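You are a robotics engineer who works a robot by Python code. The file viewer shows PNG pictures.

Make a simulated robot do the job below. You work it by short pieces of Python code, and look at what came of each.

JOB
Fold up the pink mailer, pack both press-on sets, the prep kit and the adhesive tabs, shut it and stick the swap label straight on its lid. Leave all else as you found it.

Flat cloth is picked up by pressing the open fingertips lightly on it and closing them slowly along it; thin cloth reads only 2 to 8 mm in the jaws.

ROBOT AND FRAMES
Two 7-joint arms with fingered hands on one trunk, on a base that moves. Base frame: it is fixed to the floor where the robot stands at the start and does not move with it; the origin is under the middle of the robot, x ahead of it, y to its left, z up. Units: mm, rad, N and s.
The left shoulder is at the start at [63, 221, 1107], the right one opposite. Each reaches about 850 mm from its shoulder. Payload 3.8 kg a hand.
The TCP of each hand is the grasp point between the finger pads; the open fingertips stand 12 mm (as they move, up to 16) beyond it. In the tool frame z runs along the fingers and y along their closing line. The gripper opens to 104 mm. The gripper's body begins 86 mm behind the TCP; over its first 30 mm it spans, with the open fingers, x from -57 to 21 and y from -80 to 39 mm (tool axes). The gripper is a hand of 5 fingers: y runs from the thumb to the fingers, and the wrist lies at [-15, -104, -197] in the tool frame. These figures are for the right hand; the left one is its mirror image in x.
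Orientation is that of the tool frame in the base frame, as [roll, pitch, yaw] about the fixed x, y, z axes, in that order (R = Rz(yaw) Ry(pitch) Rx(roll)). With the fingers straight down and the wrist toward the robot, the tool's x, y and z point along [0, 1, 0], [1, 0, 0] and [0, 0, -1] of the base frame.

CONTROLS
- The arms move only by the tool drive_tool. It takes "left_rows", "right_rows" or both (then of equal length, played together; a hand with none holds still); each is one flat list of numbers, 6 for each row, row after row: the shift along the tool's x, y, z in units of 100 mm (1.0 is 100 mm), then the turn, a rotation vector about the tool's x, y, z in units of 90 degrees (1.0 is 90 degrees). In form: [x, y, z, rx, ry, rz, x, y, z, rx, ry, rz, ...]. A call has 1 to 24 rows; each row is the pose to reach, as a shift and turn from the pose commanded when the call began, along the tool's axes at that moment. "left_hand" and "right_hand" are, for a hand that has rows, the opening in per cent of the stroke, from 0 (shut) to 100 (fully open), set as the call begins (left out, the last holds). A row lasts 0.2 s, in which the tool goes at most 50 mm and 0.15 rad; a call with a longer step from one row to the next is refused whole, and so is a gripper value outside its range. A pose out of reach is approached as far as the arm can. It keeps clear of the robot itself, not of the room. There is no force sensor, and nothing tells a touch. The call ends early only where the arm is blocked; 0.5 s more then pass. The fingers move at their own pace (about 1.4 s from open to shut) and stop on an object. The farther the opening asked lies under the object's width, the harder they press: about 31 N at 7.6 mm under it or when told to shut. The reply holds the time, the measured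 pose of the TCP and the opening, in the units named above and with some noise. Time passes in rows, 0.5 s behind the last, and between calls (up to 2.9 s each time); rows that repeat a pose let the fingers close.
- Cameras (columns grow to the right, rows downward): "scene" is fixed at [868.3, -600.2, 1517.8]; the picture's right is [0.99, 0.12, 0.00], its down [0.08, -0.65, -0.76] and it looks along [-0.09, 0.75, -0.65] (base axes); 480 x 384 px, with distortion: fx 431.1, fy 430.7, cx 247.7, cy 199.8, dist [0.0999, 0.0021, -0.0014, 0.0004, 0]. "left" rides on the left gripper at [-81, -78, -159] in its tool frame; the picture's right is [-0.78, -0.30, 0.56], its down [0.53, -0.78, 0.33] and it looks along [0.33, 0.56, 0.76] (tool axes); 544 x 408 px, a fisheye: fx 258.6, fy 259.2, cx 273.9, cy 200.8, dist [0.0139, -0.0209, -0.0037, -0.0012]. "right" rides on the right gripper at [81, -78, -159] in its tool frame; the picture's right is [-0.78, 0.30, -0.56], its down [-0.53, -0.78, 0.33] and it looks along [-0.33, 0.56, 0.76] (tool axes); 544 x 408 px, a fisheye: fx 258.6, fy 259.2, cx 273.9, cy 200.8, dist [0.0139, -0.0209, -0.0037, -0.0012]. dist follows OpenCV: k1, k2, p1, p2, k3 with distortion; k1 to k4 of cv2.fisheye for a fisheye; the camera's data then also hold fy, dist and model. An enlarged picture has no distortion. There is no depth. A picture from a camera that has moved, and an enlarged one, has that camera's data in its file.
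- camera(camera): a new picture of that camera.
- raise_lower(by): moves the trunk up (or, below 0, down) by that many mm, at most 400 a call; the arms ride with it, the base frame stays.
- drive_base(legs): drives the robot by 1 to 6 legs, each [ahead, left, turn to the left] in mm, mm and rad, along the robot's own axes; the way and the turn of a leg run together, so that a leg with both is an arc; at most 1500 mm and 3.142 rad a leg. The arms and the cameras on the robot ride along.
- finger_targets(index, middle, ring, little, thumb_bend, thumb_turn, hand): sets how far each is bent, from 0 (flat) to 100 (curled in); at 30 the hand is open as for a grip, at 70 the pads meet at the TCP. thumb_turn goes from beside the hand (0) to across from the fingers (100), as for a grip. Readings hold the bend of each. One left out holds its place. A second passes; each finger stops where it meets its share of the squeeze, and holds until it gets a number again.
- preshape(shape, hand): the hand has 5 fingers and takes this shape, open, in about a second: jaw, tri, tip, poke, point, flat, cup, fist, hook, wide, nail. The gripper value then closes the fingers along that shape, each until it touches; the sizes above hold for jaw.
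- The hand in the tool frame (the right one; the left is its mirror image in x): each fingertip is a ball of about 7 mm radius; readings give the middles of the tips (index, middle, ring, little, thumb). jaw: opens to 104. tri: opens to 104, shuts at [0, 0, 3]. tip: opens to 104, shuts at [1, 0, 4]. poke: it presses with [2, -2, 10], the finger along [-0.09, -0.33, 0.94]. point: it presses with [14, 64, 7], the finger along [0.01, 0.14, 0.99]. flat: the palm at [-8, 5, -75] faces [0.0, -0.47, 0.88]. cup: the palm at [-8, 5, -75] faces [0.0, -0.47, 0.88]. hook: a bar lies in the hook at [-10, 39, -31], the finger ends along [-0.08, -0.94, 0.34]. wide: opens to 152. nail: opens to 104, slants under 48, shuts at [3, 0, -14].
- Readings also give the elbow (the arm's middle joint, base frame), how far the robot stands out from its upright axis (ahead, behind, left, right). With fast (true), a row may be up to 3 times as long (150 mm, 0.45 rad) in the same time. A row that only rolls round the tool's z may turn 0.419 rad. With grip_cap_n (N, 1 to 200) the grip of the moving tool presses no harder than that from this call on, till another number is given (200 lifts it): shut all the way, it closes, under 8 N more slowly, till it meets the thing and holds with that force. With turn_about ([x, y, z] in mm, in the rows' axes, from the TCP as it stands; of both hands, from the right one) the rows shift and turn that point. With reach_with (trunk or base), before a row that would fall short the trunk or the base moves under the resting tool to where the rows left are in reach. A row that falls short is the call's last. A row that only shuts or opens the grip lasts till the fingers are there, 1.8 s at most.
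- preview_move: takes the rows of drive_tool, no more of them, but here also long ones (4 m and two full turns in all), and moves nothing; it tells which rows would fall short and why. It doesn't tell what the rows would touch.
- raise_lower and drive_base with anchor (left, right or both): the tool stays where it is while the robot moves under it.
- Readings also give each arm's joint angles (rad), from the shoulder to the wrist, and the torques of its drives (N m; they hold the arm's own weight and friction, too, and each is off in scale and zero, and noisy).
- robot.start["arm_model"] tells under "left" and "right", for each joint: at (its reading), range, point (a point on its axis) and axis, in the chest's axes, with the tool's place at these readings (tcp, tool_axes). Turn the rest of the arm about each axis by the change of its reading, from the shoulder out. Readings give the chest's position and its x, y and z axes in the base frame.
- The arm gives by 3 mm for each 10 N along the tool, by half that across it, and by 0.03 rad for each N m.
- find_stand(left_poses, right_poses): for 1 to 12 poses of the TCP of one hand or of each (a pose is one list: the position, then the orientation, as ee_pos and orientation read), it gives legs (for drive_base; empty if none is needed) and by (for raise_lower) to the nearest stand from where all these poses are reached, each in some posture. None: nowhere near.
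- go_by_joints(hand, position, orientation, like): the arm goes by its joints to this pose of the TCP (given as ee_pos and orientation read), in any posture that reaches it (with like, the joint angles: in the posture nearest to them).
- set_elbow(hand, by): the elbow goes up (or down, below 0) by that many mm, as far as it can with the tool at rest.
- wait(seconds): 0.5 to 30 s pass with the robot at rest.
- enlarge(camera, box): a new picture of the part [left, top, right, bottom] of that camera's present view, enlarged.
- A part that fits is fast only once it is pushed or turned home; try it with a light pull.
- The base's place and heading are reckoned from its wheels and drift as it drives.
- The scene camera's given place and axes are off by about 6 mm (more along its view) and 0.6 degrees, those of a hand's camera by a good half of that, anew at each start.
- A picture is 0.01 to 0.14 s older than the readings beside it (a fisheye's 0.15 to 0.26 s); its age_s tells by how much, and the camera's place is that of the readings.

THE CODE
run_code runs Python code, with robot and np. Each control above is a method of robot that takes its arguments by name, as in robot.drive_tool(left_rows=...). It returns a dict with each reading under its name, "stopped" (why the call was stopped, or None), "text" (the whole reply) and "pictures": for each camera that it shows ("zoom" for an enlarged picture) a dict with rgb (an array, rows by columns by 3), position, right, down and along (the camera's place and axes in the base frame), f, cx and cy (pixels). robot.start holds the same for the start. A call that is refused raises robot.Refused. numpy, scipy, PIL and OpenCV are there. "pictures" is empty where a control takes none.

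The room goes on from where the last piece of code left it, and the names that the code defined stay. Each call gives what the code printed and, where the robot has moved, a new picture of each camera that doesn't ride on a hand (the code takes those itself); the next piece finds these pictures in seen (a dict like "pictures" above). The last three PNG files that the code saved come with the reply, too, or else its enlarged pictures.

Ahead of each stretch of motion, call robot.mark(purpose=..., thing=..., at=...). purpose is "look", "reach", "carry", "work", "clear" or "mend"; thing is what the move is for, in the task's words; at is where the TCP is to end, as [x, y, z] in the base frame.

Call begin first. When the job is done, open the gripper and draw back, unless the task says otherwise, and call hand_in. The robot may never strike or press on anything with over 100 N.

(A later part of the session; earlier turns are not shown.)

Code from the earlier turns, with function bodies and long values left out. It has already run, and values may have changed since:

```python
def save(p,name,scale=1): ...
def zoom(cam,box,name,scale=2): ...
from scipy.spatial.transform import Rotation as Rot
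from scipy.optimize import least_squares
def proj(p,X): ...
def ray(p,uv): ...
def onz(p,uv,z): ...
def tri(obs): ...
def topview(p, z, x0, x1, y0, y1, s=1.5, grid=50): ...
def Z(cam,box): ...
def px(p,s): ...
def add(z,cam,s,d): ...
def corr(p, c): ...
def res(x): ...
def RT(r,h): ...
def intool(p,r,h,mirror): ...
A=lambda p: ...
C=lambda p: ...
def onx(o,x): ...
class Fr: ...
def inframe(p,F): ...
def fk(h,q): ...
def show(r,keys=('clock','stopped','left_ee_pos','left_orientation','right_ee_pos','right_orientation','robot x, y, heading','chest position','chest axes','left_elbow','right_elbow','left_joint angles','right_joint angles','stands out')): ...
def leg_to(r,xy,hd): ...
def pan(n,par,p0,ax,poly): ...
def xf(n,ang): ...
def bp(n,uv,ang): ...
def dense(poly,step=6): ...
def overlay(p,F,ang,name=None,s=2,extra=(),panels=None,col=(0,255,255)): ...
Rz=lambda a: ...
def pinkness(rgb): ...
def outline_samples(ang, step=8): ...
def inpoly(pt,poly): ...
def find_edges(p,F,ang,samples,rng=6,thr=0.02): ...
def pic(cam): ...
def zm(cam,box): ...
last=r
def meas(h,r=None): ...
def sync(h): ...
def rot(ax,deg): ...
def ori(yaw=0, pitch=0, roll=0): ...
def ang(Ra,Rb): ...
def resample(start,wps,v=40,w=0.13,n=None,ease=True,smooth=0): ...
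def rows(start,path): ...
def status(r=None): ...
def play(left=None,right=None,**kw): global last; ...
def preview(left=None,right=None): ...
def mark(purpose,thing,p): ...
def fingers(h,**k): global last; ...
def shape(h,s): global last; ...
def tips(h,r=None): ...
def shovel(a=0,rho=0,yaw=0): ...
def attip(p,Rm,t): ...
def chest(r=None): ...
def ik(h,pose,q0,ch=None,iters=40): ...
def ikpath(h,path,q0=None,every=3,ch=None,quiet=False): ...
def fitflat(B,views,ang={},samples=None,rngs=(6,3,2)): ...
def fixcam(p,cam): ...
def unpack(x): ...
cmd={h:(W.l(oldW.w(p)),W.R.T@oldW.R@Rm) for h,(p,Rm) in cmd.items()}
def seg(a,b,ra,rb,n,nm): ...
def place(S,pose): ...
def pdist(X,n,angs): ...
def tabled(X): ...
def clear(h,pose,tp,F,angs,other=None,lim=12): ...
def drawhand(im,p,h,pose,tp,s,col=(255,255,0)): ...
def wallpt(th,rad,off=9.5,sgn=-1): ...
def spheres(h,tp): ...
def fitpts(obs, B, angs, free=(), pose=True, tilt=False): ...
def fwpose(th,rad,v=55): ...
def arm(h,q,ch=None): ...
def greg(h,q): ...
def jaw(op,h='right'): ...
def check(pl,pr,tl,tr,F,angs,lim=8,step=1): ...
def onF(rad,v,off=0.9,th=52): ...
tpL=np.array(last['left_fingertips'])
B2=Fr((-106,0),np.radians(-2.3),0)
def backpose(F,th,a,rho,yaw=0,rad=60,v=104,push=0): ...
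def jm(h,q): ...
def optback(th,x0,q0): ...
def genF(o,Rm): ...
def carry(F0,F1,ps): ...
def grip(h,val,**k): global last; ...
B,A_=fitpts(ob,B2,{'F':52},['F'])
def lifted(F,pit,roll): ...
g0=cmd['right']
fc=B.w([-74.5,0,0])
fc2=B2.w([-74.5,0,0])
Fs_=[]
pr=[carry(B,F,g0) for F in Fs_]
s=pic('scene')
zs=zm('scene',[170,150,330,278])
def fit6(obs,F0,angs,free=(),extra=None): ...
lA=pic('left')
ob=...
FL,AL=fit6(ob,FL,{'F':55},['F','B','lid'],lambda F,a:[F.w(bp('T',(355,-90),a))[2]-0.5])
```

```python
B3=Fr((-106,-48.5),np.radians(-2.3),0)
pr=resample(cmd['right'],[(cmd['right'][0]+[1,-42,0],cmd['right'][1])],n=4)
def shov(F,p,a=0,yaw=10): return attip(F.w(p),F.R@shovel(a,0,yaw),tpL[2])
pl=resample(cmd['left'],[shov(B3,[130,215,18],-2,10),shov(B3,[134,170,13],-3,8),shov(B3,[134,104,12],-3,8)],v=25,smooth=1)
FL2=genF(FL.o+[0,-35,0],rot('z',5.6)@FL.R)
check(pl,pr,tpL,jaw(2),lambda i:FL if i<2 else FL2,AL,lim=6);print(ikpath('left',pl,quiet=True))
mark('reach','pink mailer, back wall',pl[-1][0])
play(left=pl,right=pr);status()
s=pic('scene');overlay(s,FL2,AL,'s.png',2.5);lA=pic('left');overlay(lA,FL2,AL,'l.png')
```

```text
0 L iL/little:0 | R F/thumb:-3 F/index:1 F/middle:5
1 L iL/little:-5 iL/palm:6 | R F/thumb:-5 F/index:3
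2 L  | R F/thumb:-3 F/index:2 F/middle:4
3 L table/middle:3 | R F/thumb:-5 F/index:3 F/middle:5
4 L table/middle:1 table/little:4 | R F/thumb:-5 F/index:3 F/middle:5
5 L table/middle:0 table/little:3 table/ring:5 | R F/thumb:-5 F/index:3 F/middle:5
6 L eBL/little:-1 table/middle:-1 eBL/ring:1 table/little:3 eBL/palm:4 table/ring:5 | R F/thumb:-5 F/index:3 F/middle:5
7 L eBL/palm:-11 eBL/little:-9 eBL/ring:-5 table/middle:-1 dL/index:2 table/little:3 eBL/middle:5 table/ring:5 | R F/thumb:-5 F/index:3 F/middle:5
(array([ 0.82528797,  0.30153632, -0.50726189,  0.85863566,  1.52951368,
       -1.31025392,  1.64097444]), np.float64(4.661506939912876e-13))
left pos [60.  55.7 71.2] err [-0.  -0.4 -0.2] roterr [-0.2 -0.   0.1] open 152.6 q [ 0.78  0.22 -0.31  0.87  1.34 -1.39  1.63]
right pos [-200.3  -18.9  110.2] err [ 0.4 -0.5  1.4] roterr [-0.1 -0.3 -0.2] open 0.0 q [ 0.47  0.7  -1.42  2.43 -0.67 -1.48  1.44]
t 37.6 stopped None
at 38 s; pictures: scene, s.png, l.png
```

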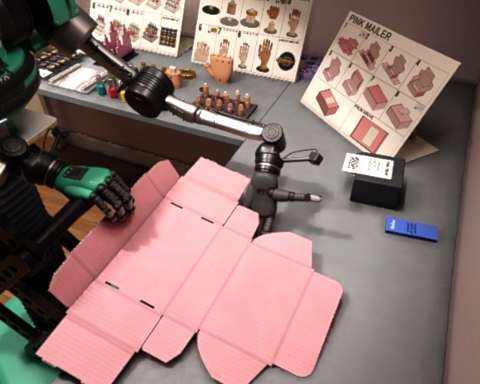

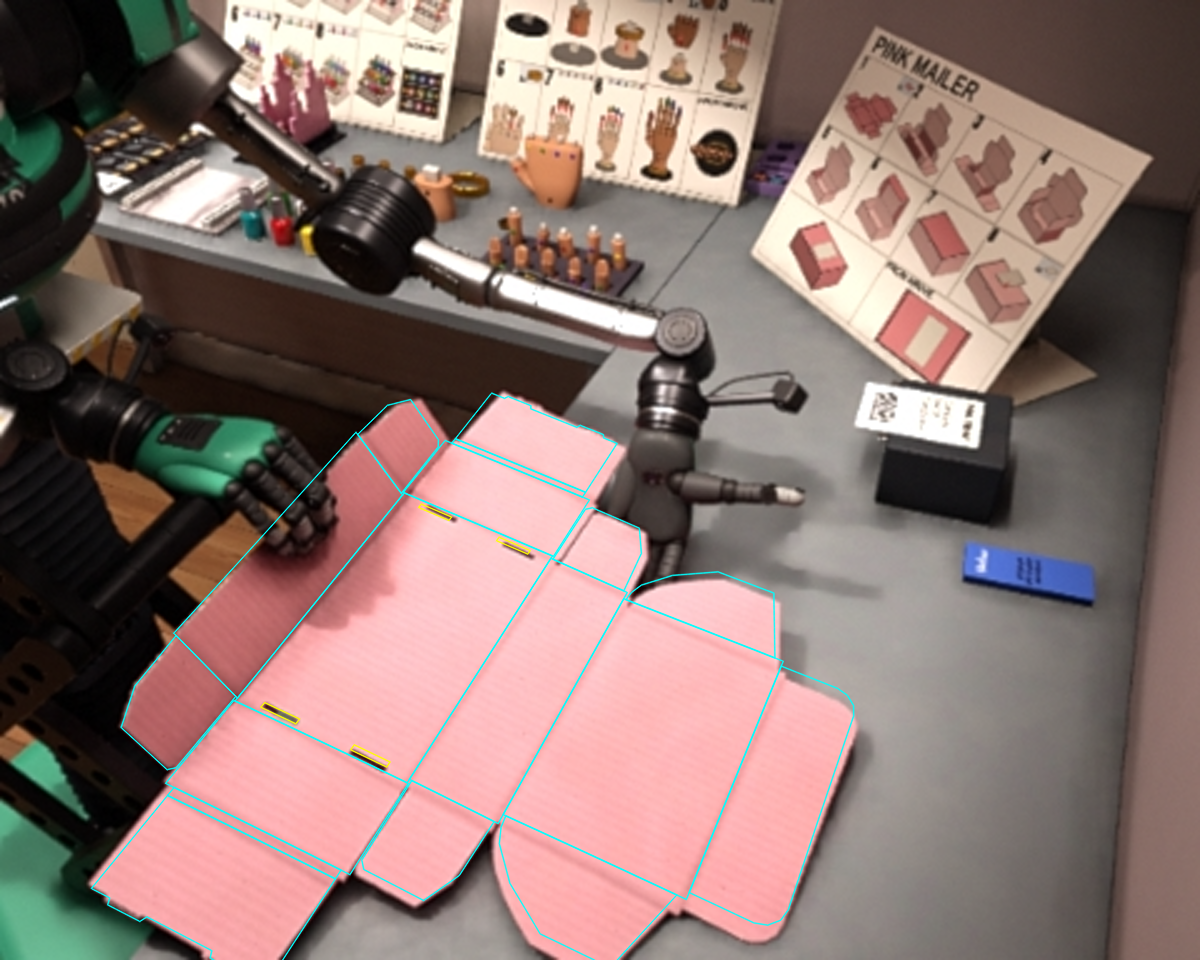

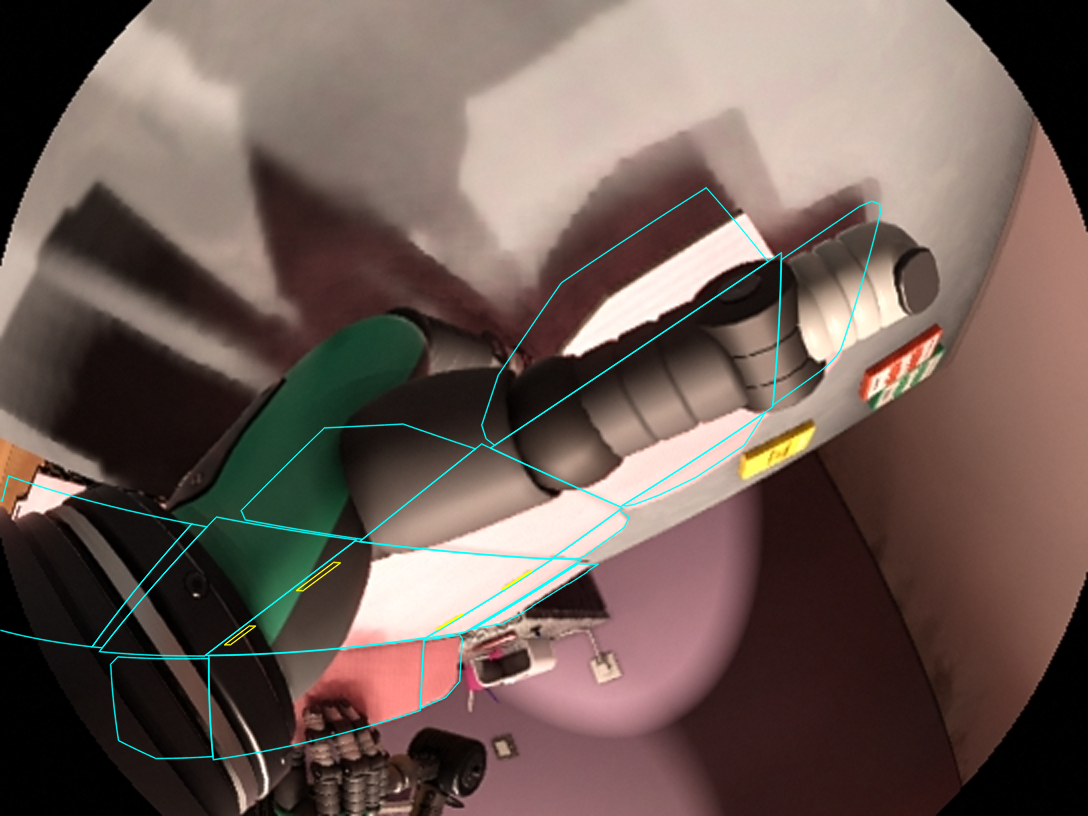

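```python
down=(np.array([-209,-12.,43]),rot('z',1)@rot('x',2)@ori(0,38))
pr1=resample(cmd['right'],[down],n=5)
B3=Fr((-105,-50),np.radians(-3.5),0)
pl1=resample(cmd['left'],[backpose(B3,27,-15,18,7,rad=64)],n=5)
print(clear('left',pl1[-1],tpL,B3,{'B':27,'F':53},None,8),ikpath('left',pl1,quiet=True))
up=[(down[0]+[-10,0,22],down[1]),(down[0]+[-8,5,58],ori(8,28)),(down[0]+[45,25,68],ori(8,14))]
pr2=resample(down,up,v=30,smooth=1)
for ps in pr2: print(clear('right',ps,jaw(35),B3,{'F':53},None,12))
ikpath('right',pr1+pr2,every=2);preview(right=pr1+pr2)
```

```text
eBL/little:-10 eBL/ring:-10 dL/index:-2 B/ring:0 eBL/palm:0 table/little:1 lid/middle:2 dL/middle:3 eBL/middle:3 lid/index:4 table/middle:4 B/middle:5 lid/ring:5 table/ring:5 B/little:7 dL/ring:7 (array([ 0.71589112,  0.23159748, -0.26073223,  0.80857315,  1.61255972,
       -1.33435327,  1.15140435]), np.float64(3.5612299842971617e-13))
F/thumb:8
F/thumb:6



0 [ 0.4   0.69 -1.4   2.4  -0.73 -1.45  1.43] err 0.0 0.0 elbow [-424. -387.  180.] wrist [-391.  -61.  211.]
2 [ 0.26  0.62 -1.37  2.26 -0.94 -1.41  1.46] err 0.0 0.0 elbow [-455. -371.  161.] wrist [-404.  -46.  168.]
4 [ 0.15  0.56 -1.33  2.15 -1.1  -1.37  1.51] err 0.0 0.0 elbow [-482. -355.  148.] wrist [-412.  -34.  134.]
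6 [ 0.09  0.56 -1.23  2.32 -0.95 -1.34  1.26] err 0.0 0.0 elbow [-494. -356.  147.] wrist [-409.  -41.  191.]
8 [ 0.17  0.37 -1.    2.35 -0.47 -1.47  0.87] err 0.0 0.0 elbow [-465. -307.  131.] wrist [-341.  -32.  262.]
9 [ 0.22  0.27 -0.92  2.29 -0.37 -1.53  0.77] err 0.0 0.0 elbow [-450. -280.  127.] wrist [-310.  -23.  277.]
every row is in reach
right fingertips at the last pose, as now bent (base frame): [[586.0, 53.0, 913.0], [582.0, 38.0, 913.0], [577.0, 21.0, 915.0], [574.0, 7.0, 928.0], [572.0, 50.0, 911.0]]
at 38 s; pictures: scene
```

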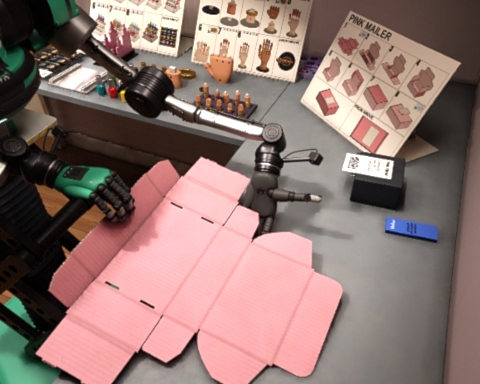

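```python
mark('carry','pink mailer',down[0])
play(left=pl1,right=pr1);status()
mark('clear','pink mailer, front wall',pr2[-1][0])
grip('right',24)
play(right=pr2,right_hand=100);status()
shape('right','flat')
s=pic('scene');overlay(s,B3,{'F':53,'B':20},'s.png',2.5);rA=pic('right');overlay(rA,B3,{'F':53,'B':20},'r.png')
```

```text
left pos [45.4 63.6 84. ] err [ 0.1 -0.3  0.7] roterr [-0.  -0.   0.1] open 152.7 q [ 0.7   0.19 -0.17  0.82  1.52 -1.37  1.16]
right pos [-208.6  -10.3   44. ] err [0.4 1.7 1. ] roterr [ 0.1 -0.6 -0.3] open 0.1 q [ 0.39  0.58 -1.55  2.14 -1.   -1.53  1.6 ]
t 39.0 stopped None
right opening 35.9 [[6.0, 24.8, 3.3], [-10.7, 24.3, 4.0], [-27.5, 25.9, 0.0], [-42.9, 27.9, -11.6], [-0.5, -26.0, 2.6]] 40.6
left pos [45.6 63.4 83.7] err [ 0.3 -0.5  0.4] roterr [-0.  -0.   0.2] open 152.7 q [ 0.7   0.19 -0.17  0.82  1.52 -1.37  1.16]
right pos [-163.5   13.3  113.2] err [0.5 0.3 2.2] roterr [-0.1 -0.2 -0.3] open 149.7 q [ 0.57  0.46 -1.19  2.29 -0.17 -1.63  1.11]
t 42.1 stopped None
[3.0, 0.0, 3.0, 0.0, 33.0, 10.0] [[12.2, 93.4, -22.8], [-10.6, 107.1, -19.9], [-32.2, 95.3, -21.1], [-54.0, 75.0, -36.0], [53.0, 50.1, -45.3]] None
at 43 s; pictures: scene, s.png, r.png
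```

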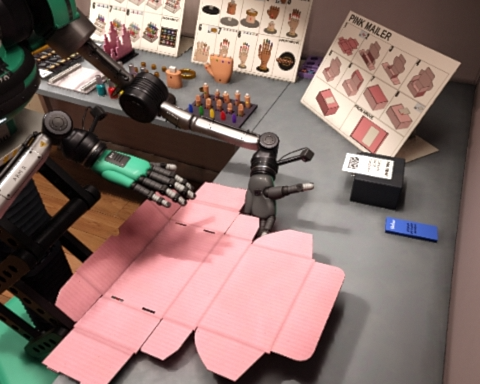

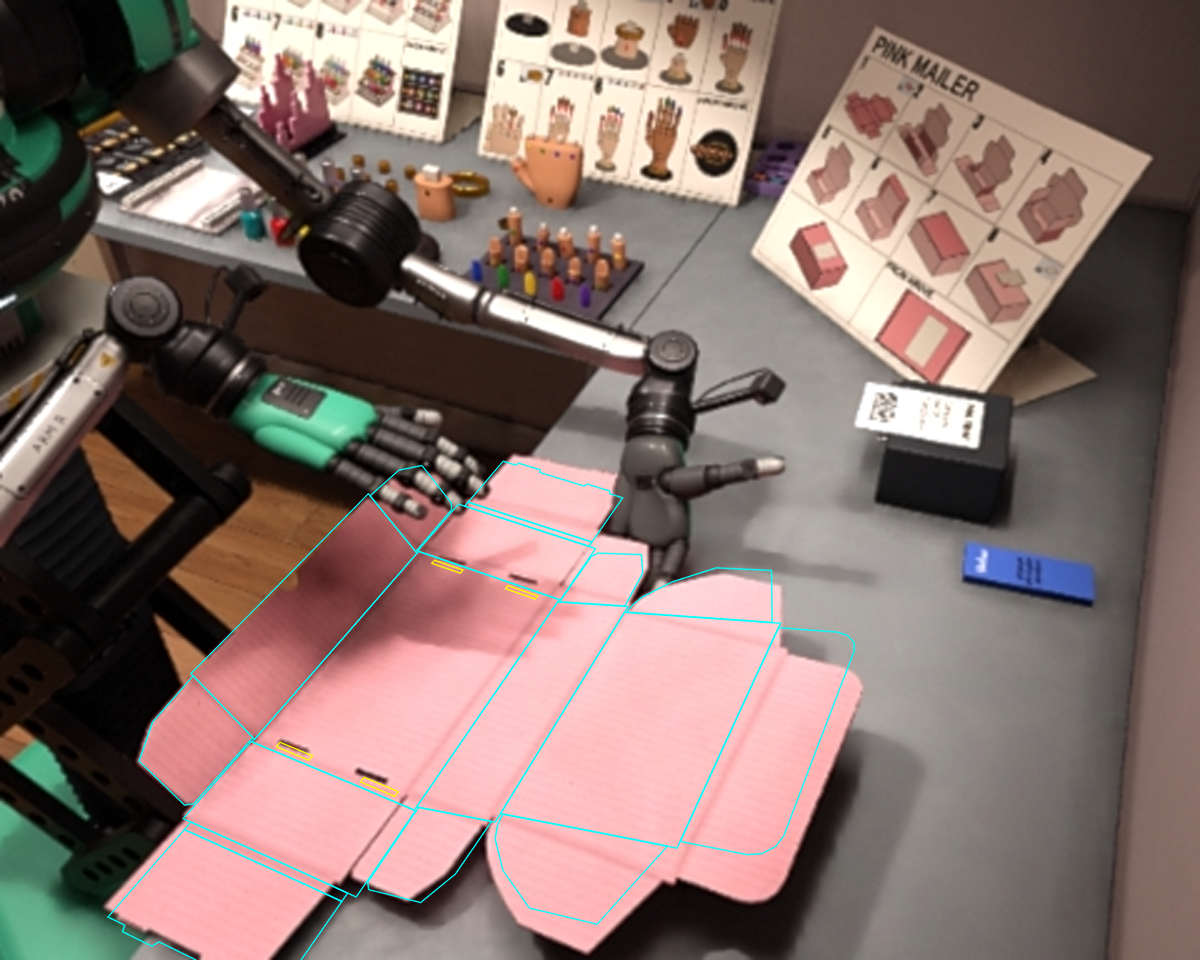

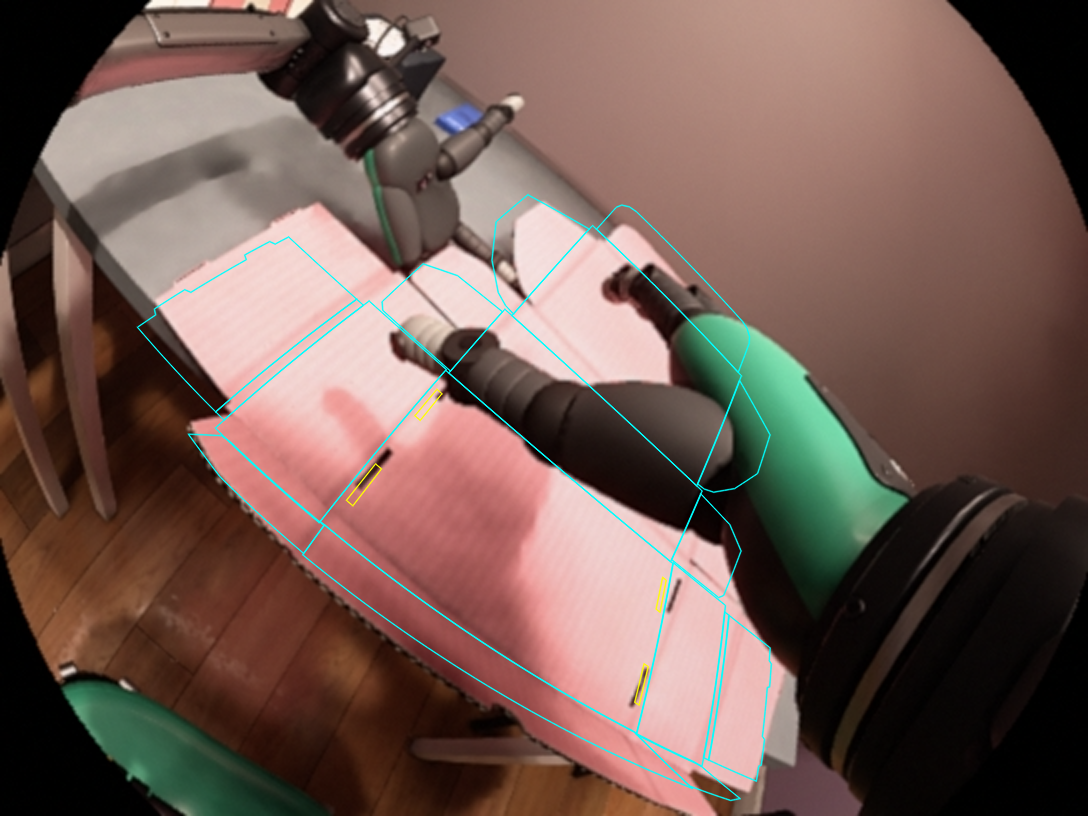

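```python
FLT=np.array(last['right_fingertips'])
for pit in (-6,0):
  holdB=attip(B3.w([6,62,2]),B3.R@ori(6,pit),FLT[1])
  for th in (100,130,138,144): print(pit,th,clear('right',holdB,FLT,B3,{'B':th,'F':53},None,8))
print(ik('right',holdB,last['right_joint angles'])[:3])
```

```text
-6 100 base/middle:-6 table/middle:-4 base/ring:-3 base/index:-1 table/ring:-1 table/index:1 F/thumb:6
-6 130 base/middle:-6 table/middle:-4 base/ring:-3 base/index:-1 table/ring:-1 table/index:1 F/thumb:6
-6 138 base/middle:-6 T/wrist:-4 table/middle:-4 base/ring:-3 base/index:-1 table/ring:-1 table/index:1 F/thumb:6
-6 144 T/wrist:-30 base/middle:-6 table/middle:-4 base/ring:-3 base/index:-1 table/ring:-1 table/index:1 F/thumb:6
0 100 F/thumb:-8 base/middle:-6 base/ring:-4 table/middle:-4 base/index:-3 table/ring:-2 table/index:-1
0 130 F/thumb:-8 base/middle:-6 base/ring:-4 table/middle:-4 base/index:-3 table/ring:-2 table/index:-1
0 138 F/thumb:-8 base/middle:-6 base/ring:-4 table/middle:-4 base/index:-3 table/ring:-2 table/index:-1
0 144 F/thumb:-8 T/wrist:-7 base/middle:-6 base/ring:-4 table/middle:-4 base/index:-3 table/ring:-2 table/index:-1
(array([ 0.39256656,  0.39513038, -1.20582014,  2.02309518, -0.16515764,
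       -1.51930038,  1.20143827]), np.float64(1.6633378991627446e-13), np.float64(1.518377516822886e-14))
at 43 s; pictures: none, as the robot has not moved
```

```python
Rh=B3.R@ori(6,-5)
holdB=attip(B3.w([8,62,-9]),Rh,FLT[1])
pr=resample(cmd['right'],[(holdB[0]+[0,0,55],Rh),(holdB[0]+[0,0,22],Rh)],v=28,smooth=1)+[(holdB[0]+[0,0,z],Rh) for z in (12,4,0)]
mark('work','pink mailer, floor panel',holdB[0])
play(right=pr);status();print(last['right_fingertips']);print(B3.l(tips('right')).round(1))
s=pic('scene');overlay(s,B3,{'F':53,'B':27},'s.png',2.5);rA=pic('right');overlay(rA,B3,{'F':53,'B':27},'r.png')
```

```text
left pos [44.3 62.4 82.5] err [-1.  -1.5 -0.8] roterr [ 0.1 -0.   0.3] open 152.9 q [ 0.7   0.19 -0.17  0.81  1.52 -1.37  1.15]
right pos [-201.9   18.6  -11.8] err [0.2 1.3 7.7] roterr [ 0.1 -3.2 -0.2] open 0.0 q [ 0.44  0.39 -1.21  2.03 -0.1  -1.55  1.21]
t 45.1 stopped None
[[11.9, 96.4, -25.5], [-11.4, 111.4, -26.0], [-33.1, 99.2, -25.4], [-55.4, 76.9, -36.9], [41.3, 56.4, -46.9]]
[[ -5.4  84.2  10.8]
 [ 11.9  62.6  10.8]
 [  1.9  39.7  10.6]
 [-17.7  15.3  22.7]
 [-47.5 109.5  33.4]]
at 45 s; pictures: scene, s.png, r.png
```

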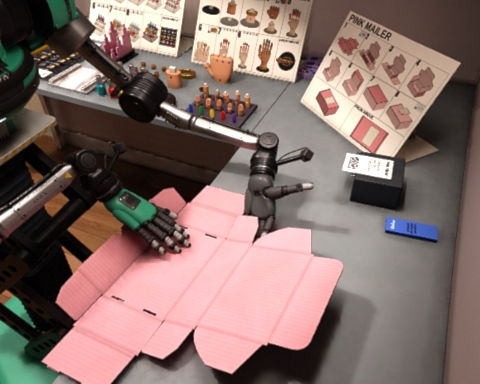

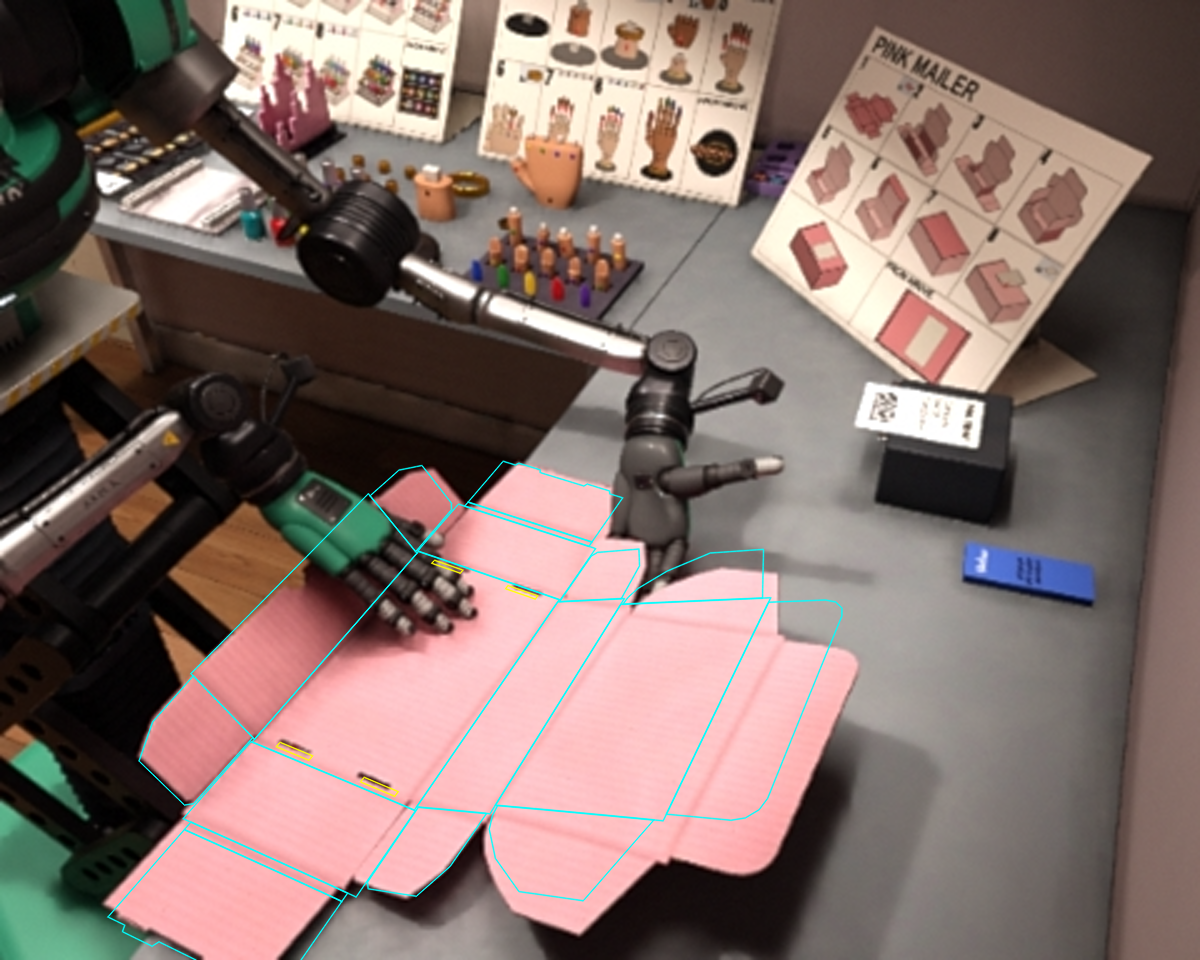

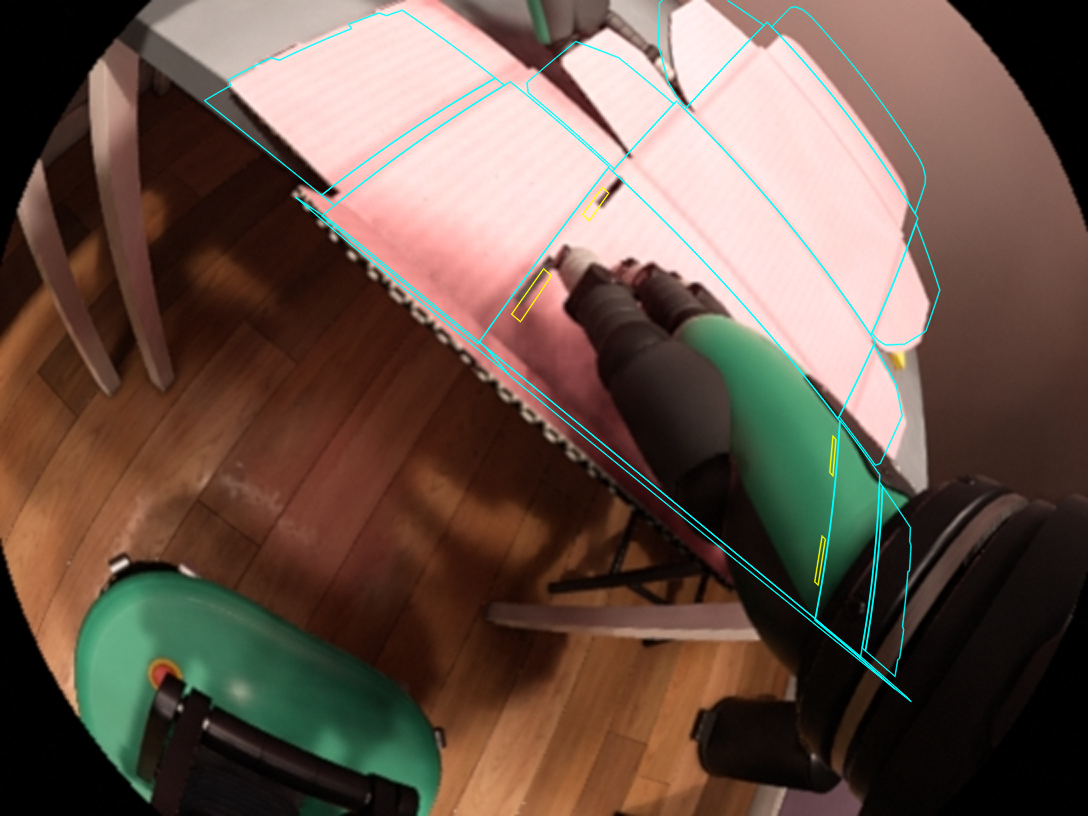

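```python
zs=zm('scene',[175,170,295,266]);overlay(zs,B3,{'F':53,'B':20},'a.png',2.5)
zt=zm('scene',[40,260,200,384]);overlay(zt,B3,{'F':53,'B':20},'b.png',2.5)
zr=zm('right',[190,0,370,130]);overlay(zr,B3,{'F':53,'B':20},'c.png',2)
```

```text
at 45 s; pictures: a.png, b.png, c.png
```

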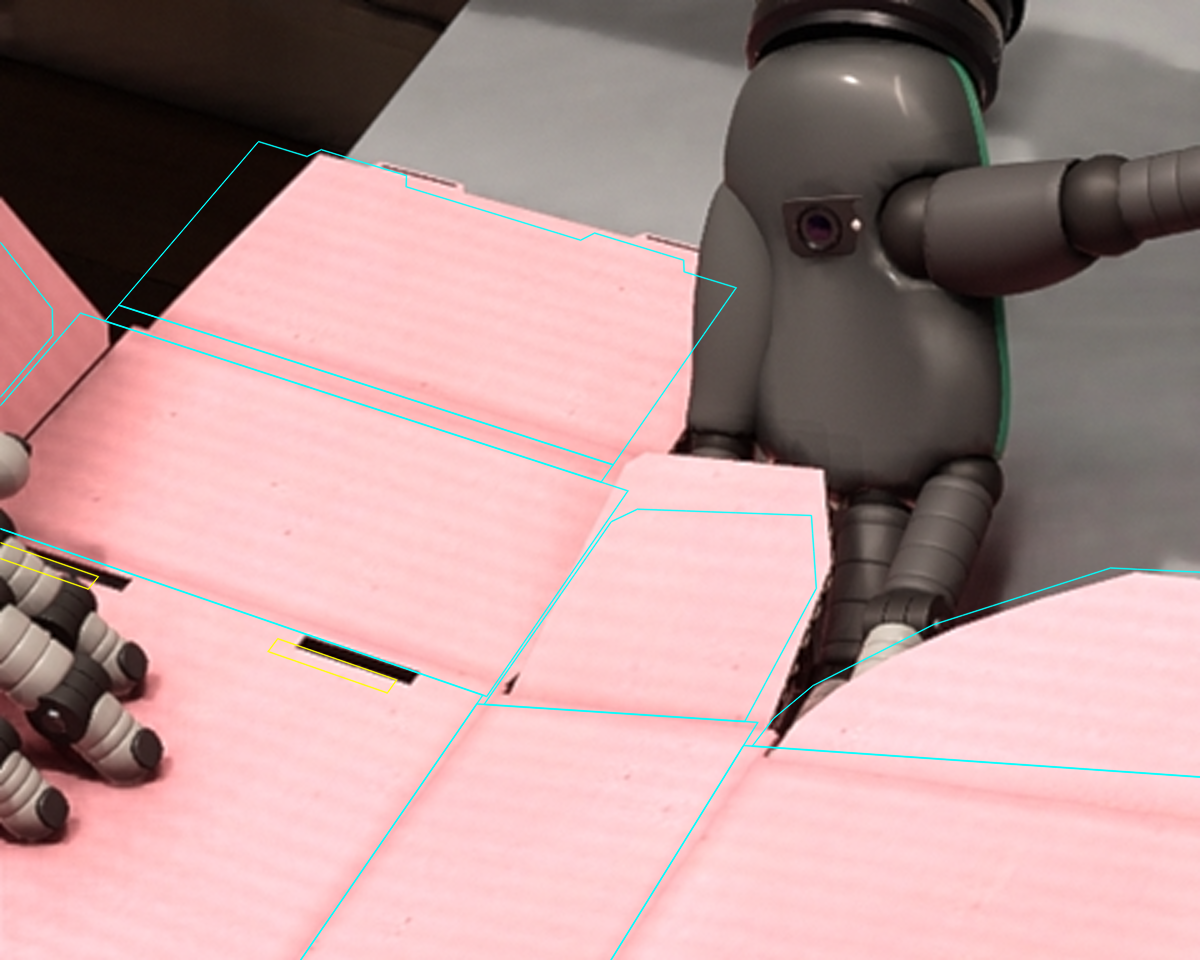

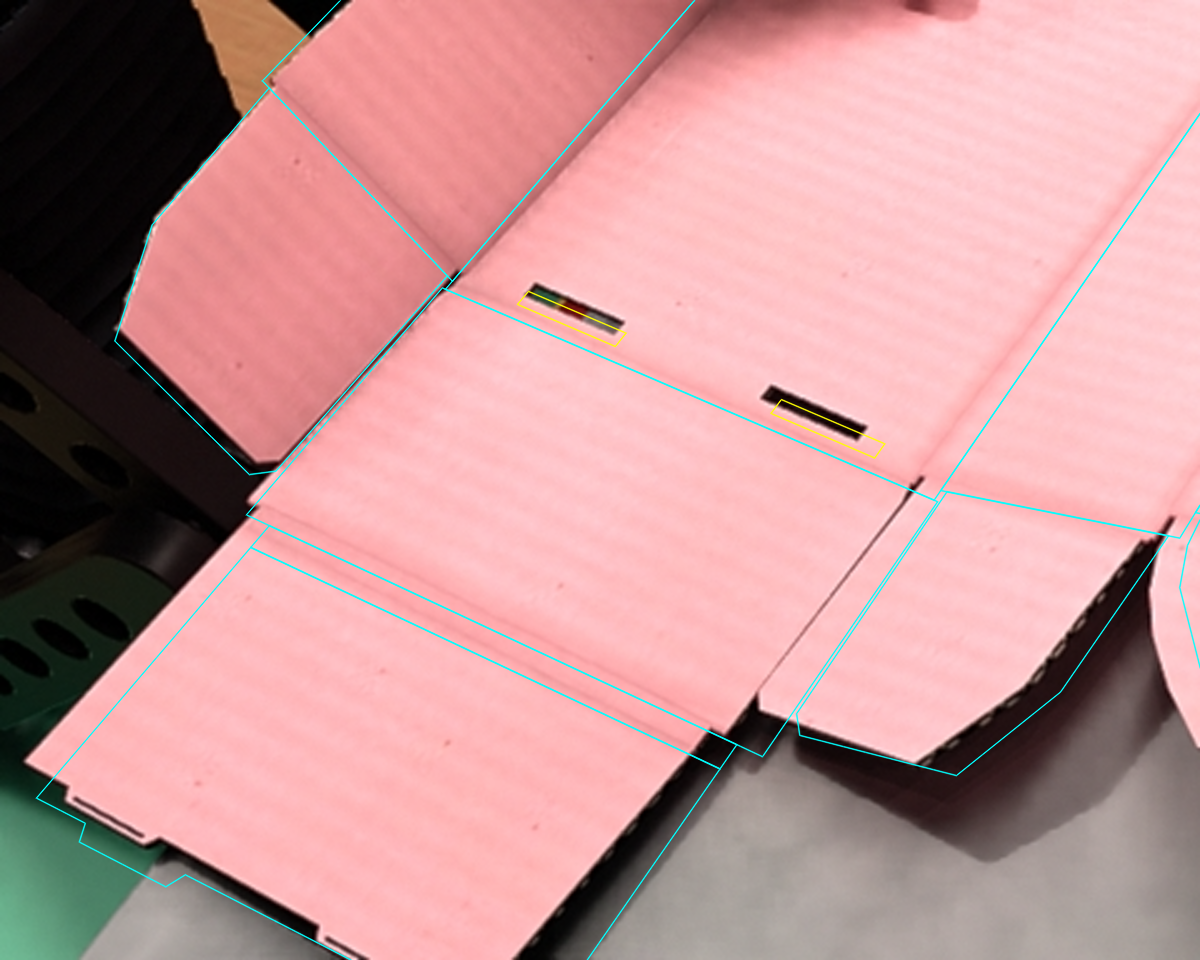

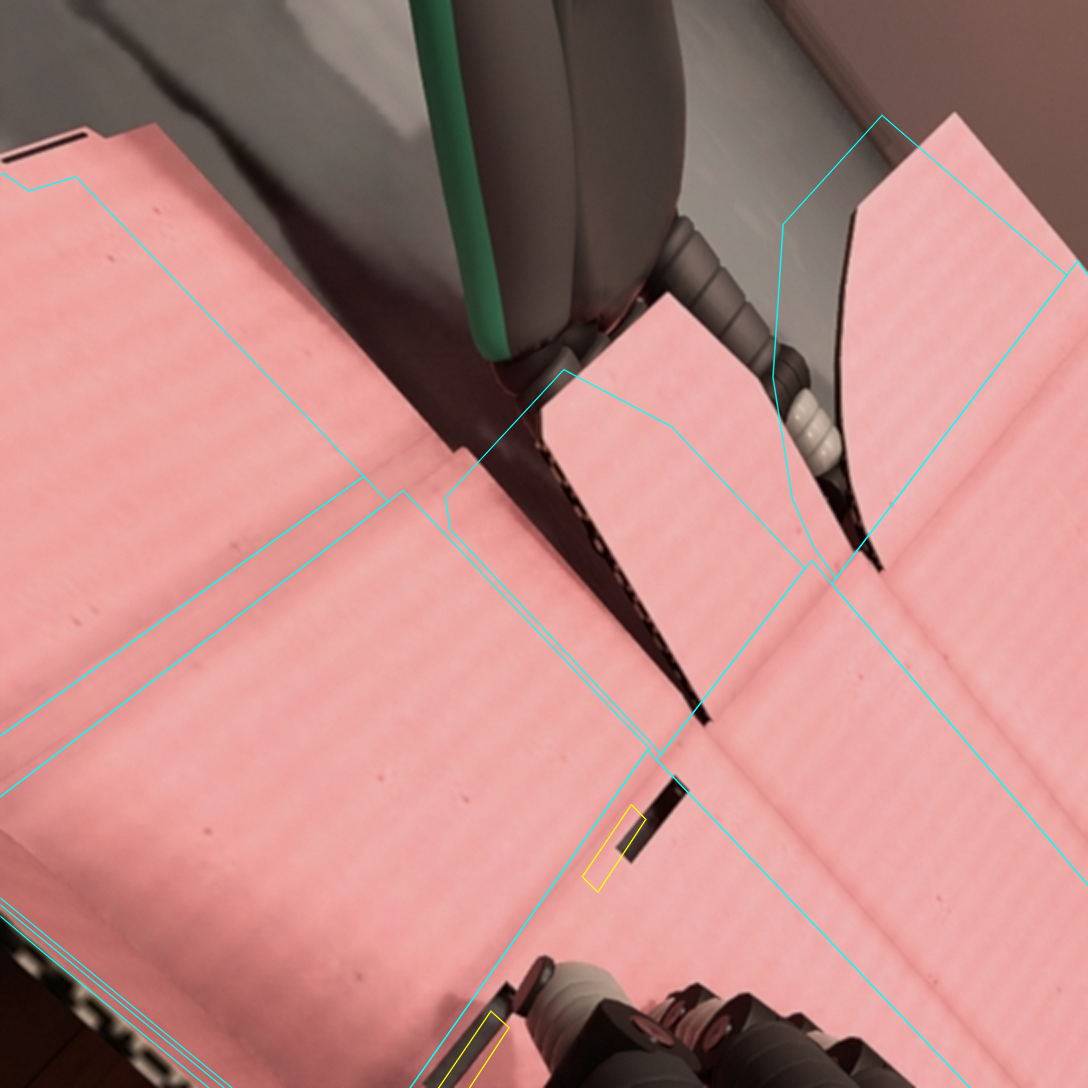

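```python
ob=[(zt,'base',(39.2,-112.3),px((814,413),2.5)),(zt,'base',(-39.2,-112.3),px((574,308),2.5)),(zs,'base',(39.2,112.3),px((357,659),2.5)),(zt,'iR',(-68.4,-270),px((24,761),2.5)),(zt,'oR',(-75.5,-192.4),px((246,500),2.5)),(zs,'iL',(-68.4,270),px((319,153),2.5)),(zr,'iL',(68.4,270),px((155,123),2)),(zr,'base',(39.2,112.3),px((652,819),2)),(zr,'lid',(150,108),px((882,570),2)),(zs,'lid',(150,108),px((766,755),2.5)),(zt,'lid',(150,-108),px((1172,517),2.5)),(zt,'eFR',(-129.2,-185.5),px((119,329),2.5)),(zr,'eBL',(129.2,185.4),px((667,292),2)),(zs,'eBL',(129.2,185.4),px((823,469),2.5))]
FL,AL=fit6(ob,B3,{'F':53,'B':15,'eBL':15},['F','B','eBL'])
print(FL.l(tips('left')).round(1),last['left_fingertips'])
```

```text
pose [-102.8  -49.2    1.7] [ 0.5 -4.5 -6.6] {'F': 58.3, 'B': 14.2, 'eBL': 13.6} res [1.5 1.4 0.7 3.1 1.  1.  1.2 1.3 0.9 1.1 0.4 1.6 1.3 0.7]
[[161.7 112.3  13.6]
 [145.6 108.2  12.5]
 [128.2 108.6   6.9]
 [103.3 124.2  -3. ]
 [222.1 239.4 106.8]] [[-5.9, 61.4, 2.1], [10.5, 59.1, 4.0], [28.4, 59.5, 0.1], [51.7, 58.2, -20.3], [-107.7, -40.1, -86.2]]
at 45 s; pictures: none, as the robot has not moved
```

```python
B3=Fr((-102.5,-49.2),np.radians(-6.6),0)
BKp=[(45,-24,41,-1,61),(60,-29,54,-4,60),(75,-31,66,-6,60),(90,-34,78,-8,60),(105,-37,90,-10,60),(120,-40,101,-12,60),(136,-43,113,-14,60)]
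wp=[backpose(B3,th,a,rho,yaw,rad,104,push=2) for th,a,rho,yaw,rad in BKp]
for k,ps in zip(BKp,wp): print(k[0],clear('left',ps,tpL,B3,{'B':k[0],'F':55},('right',meas('right'),last['right_fingertips']),3),'|',clear('right',meas('right'),last['right_fingertips'],B3,{'B':k[0],'F':55},None,0))
pl=resample(cmd['left'],wp,v=15,w=0.12);print(len(pl),ikpath('left',pl,quiet=True));preview(left=pl)
```

```text
45 eBL/little:-8 eBL/ring:-3 B/ring:-2 eBL/palm:-2 lid/middle:-2 dL/index:-1 lid/index:-1 B/middle:0 dL/middle:1 | F/thumb:-6
60 B/ring:-2 eBL/little:-2 lid/middle:-1 B/middle:0 lid/index:0 dL/index:1 dL/middle:2 eBL/palm:2 eBL/ring:3 | F/thumb:-6
75 B/ring:-2 B/middle:0 lid/middle:0 eBL/little:1 lid/index:1 dL/index:3 eBL/ring:3 | F/thumb:-6
90 B/ring:-2 lid/middle:0 B/middle:1 | F/thumb:-6
105 B/ring:-2 B/middle:1 lid/middle:1 | F/thumb:-6
120 B/ring:-2 B/middle:2 lid/middle:2 | F/thumb:-6
136 B/ring:-2 lid/middle:3 | F/thumb:-6
17 (array([ 2.96706   , -0.40143   , -0.22571303,  0.03491   ,  1.56876832,
       -1.97077695, -3.00197   ]), np.float64(862.7841330335742))
every row is in reach
left fingertips at the last pose, as now bent (base frame): [[679.0, 54.0, 880.0], [684.0, 55.0, 864.0], [695.0, 59.0, 850.0], [719.0, 73.0, 837.0], [653.0, 174.0, 995.0]]
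at 45 s; pictures: scene
```

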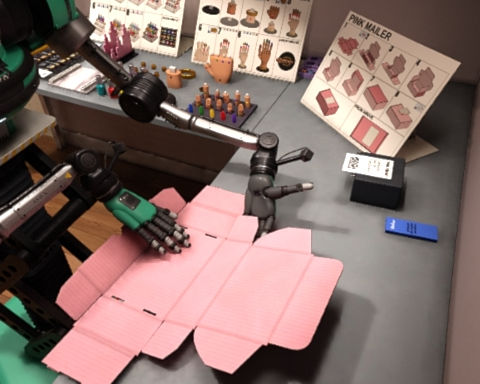

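```python
hold2=(holdB[0]+[0,0,-5],holdB[1])
mark('work','pink mailer, back wall',pl[-1][0])
play(left=[cmd['left']]+pl[:10],right=[hold2]);status();print(last['left_fingertips']);print(B3.l(tips('right')).round(1),B3.l(tips('left')).round(1))
s=pic('scene');overlay(s,B3,{'F':55,'B':88},'s.png',2.5);rA=pic('right');overlay(rA,B3,{'F':55,'B':88},'r.png')
```

```text
left pos [-34.8  76.5 106.3] err [0.6 0.3 2.4] roterr [-0.4 -0.5  0.5] open 152.3 q [ 0.77  0.23 -0.25  0.7   1.76 -1.63  0.08]
right pos [-199.    19.4  -14.3] err [ 3.1  2.1 10.2] roterr [ 0.1 -4.3 -0.4] open 0.0 q [ 0.43  0.4  -1.21  2.02 -0.12 -1.54  1.22]
t 47.8 stopped None
[[-5.2, 58.4, 2.5], [10.9, 60.6, 3.6], [27.9, 60.7, 0.6], [46.9, 66.8, -26.1], [-107.7, -40.1, -86.2]]
[[-12.3  82.9   6.6]
 [  3.7  61.9   4.4]
 [ -5.   39.7   5.1]
 [-18.8  14.1  21.7]
 [-53.7 106.5  31.9]] [[ 99.1  99.2  93. ]
 [ 95.4  99.   77.2]
 [ 92.  103.4  60.8]
 [105.4 124.8  39.1]
 [ 99.7 214.  215. ]]
at 48 s; pictures: scene, s.png, r.png
```

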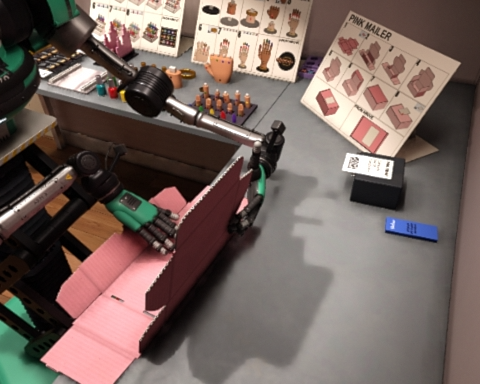

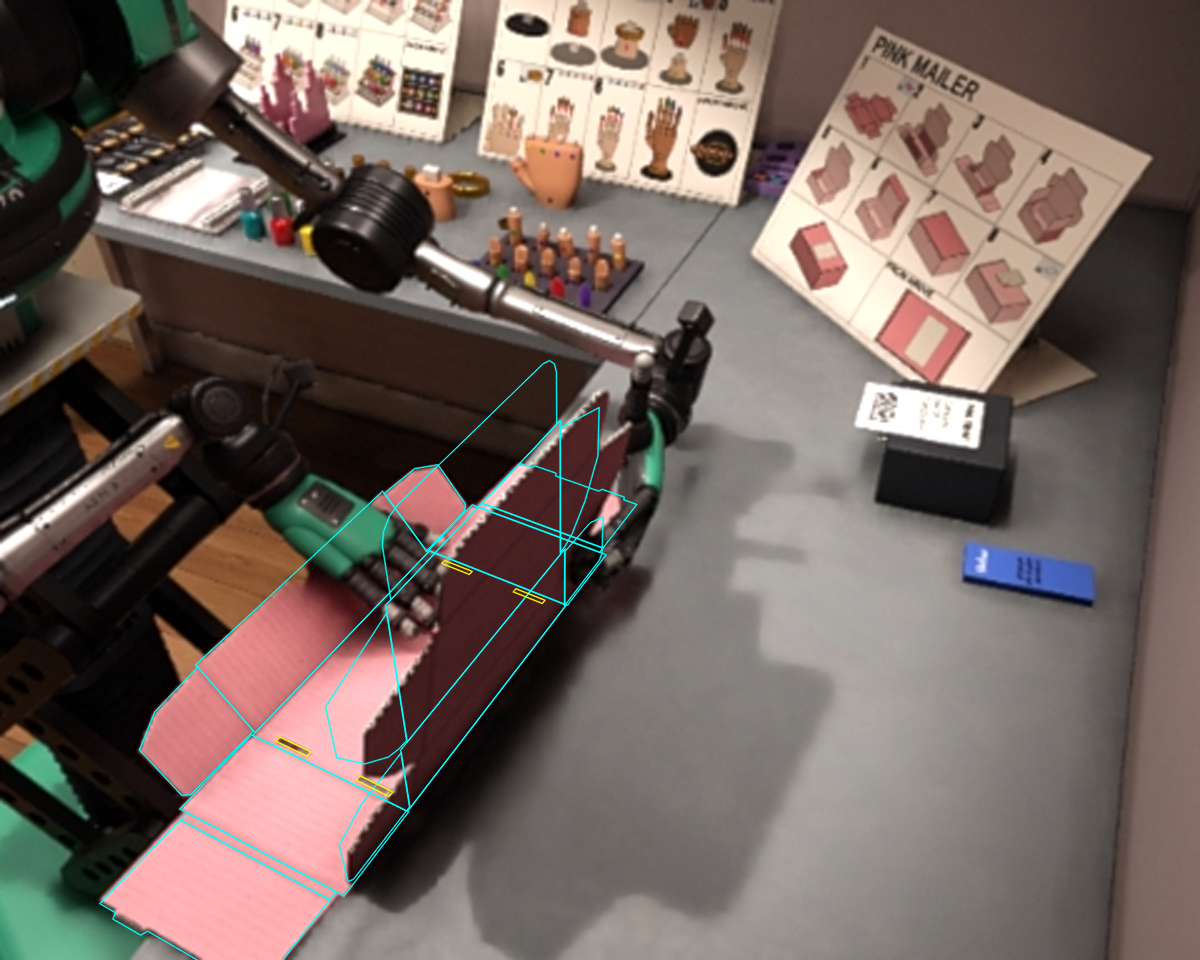

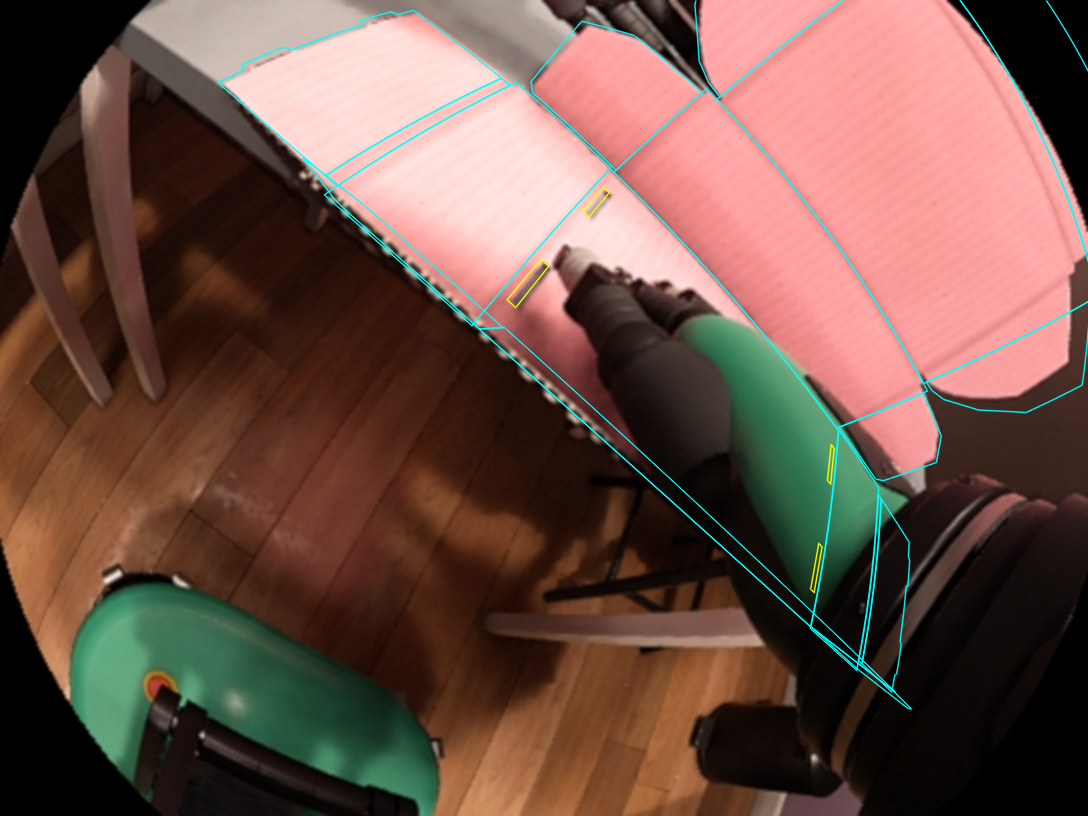

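```python
play(left=pl[10:]);status();print(B3.l(tips('left')).round(1))
s=pic('scene');overlay(s,B3,{'F':55,'B':133},'s.png',2.5);lA=pic('left');overlay(lA,B3,{'F':55,'B':133},'l.png')
```

```text
left pos [-106.4   88.1   67. ] err [-1.7 -0.5  2.5] roterr [-0.3 -0.3  0.4] open 152.3 q [ 0.5   0.32 -0.22  1.15  1.69 -1.61 -0.45]
right pos [-198.9   19.3  -14.2] err [ 3.1  2.  10.3] roterr [ 0.3 -4.3 -0.3] open 0.0 q [ 0.43  0.4  -1.21  2.02 -0.12 -1.53  1.21]
t 49.8 stopped None
[[ 20.8  94.7  80.9]
 [ 26.7  96.1  63.9]
 [ 36.  102.3  52.3]
 [ 62.2 122.1  45.9]
 [-43.2 197.9 194.4]]
at 50 s; pictures: scene, s.png, l.png
```

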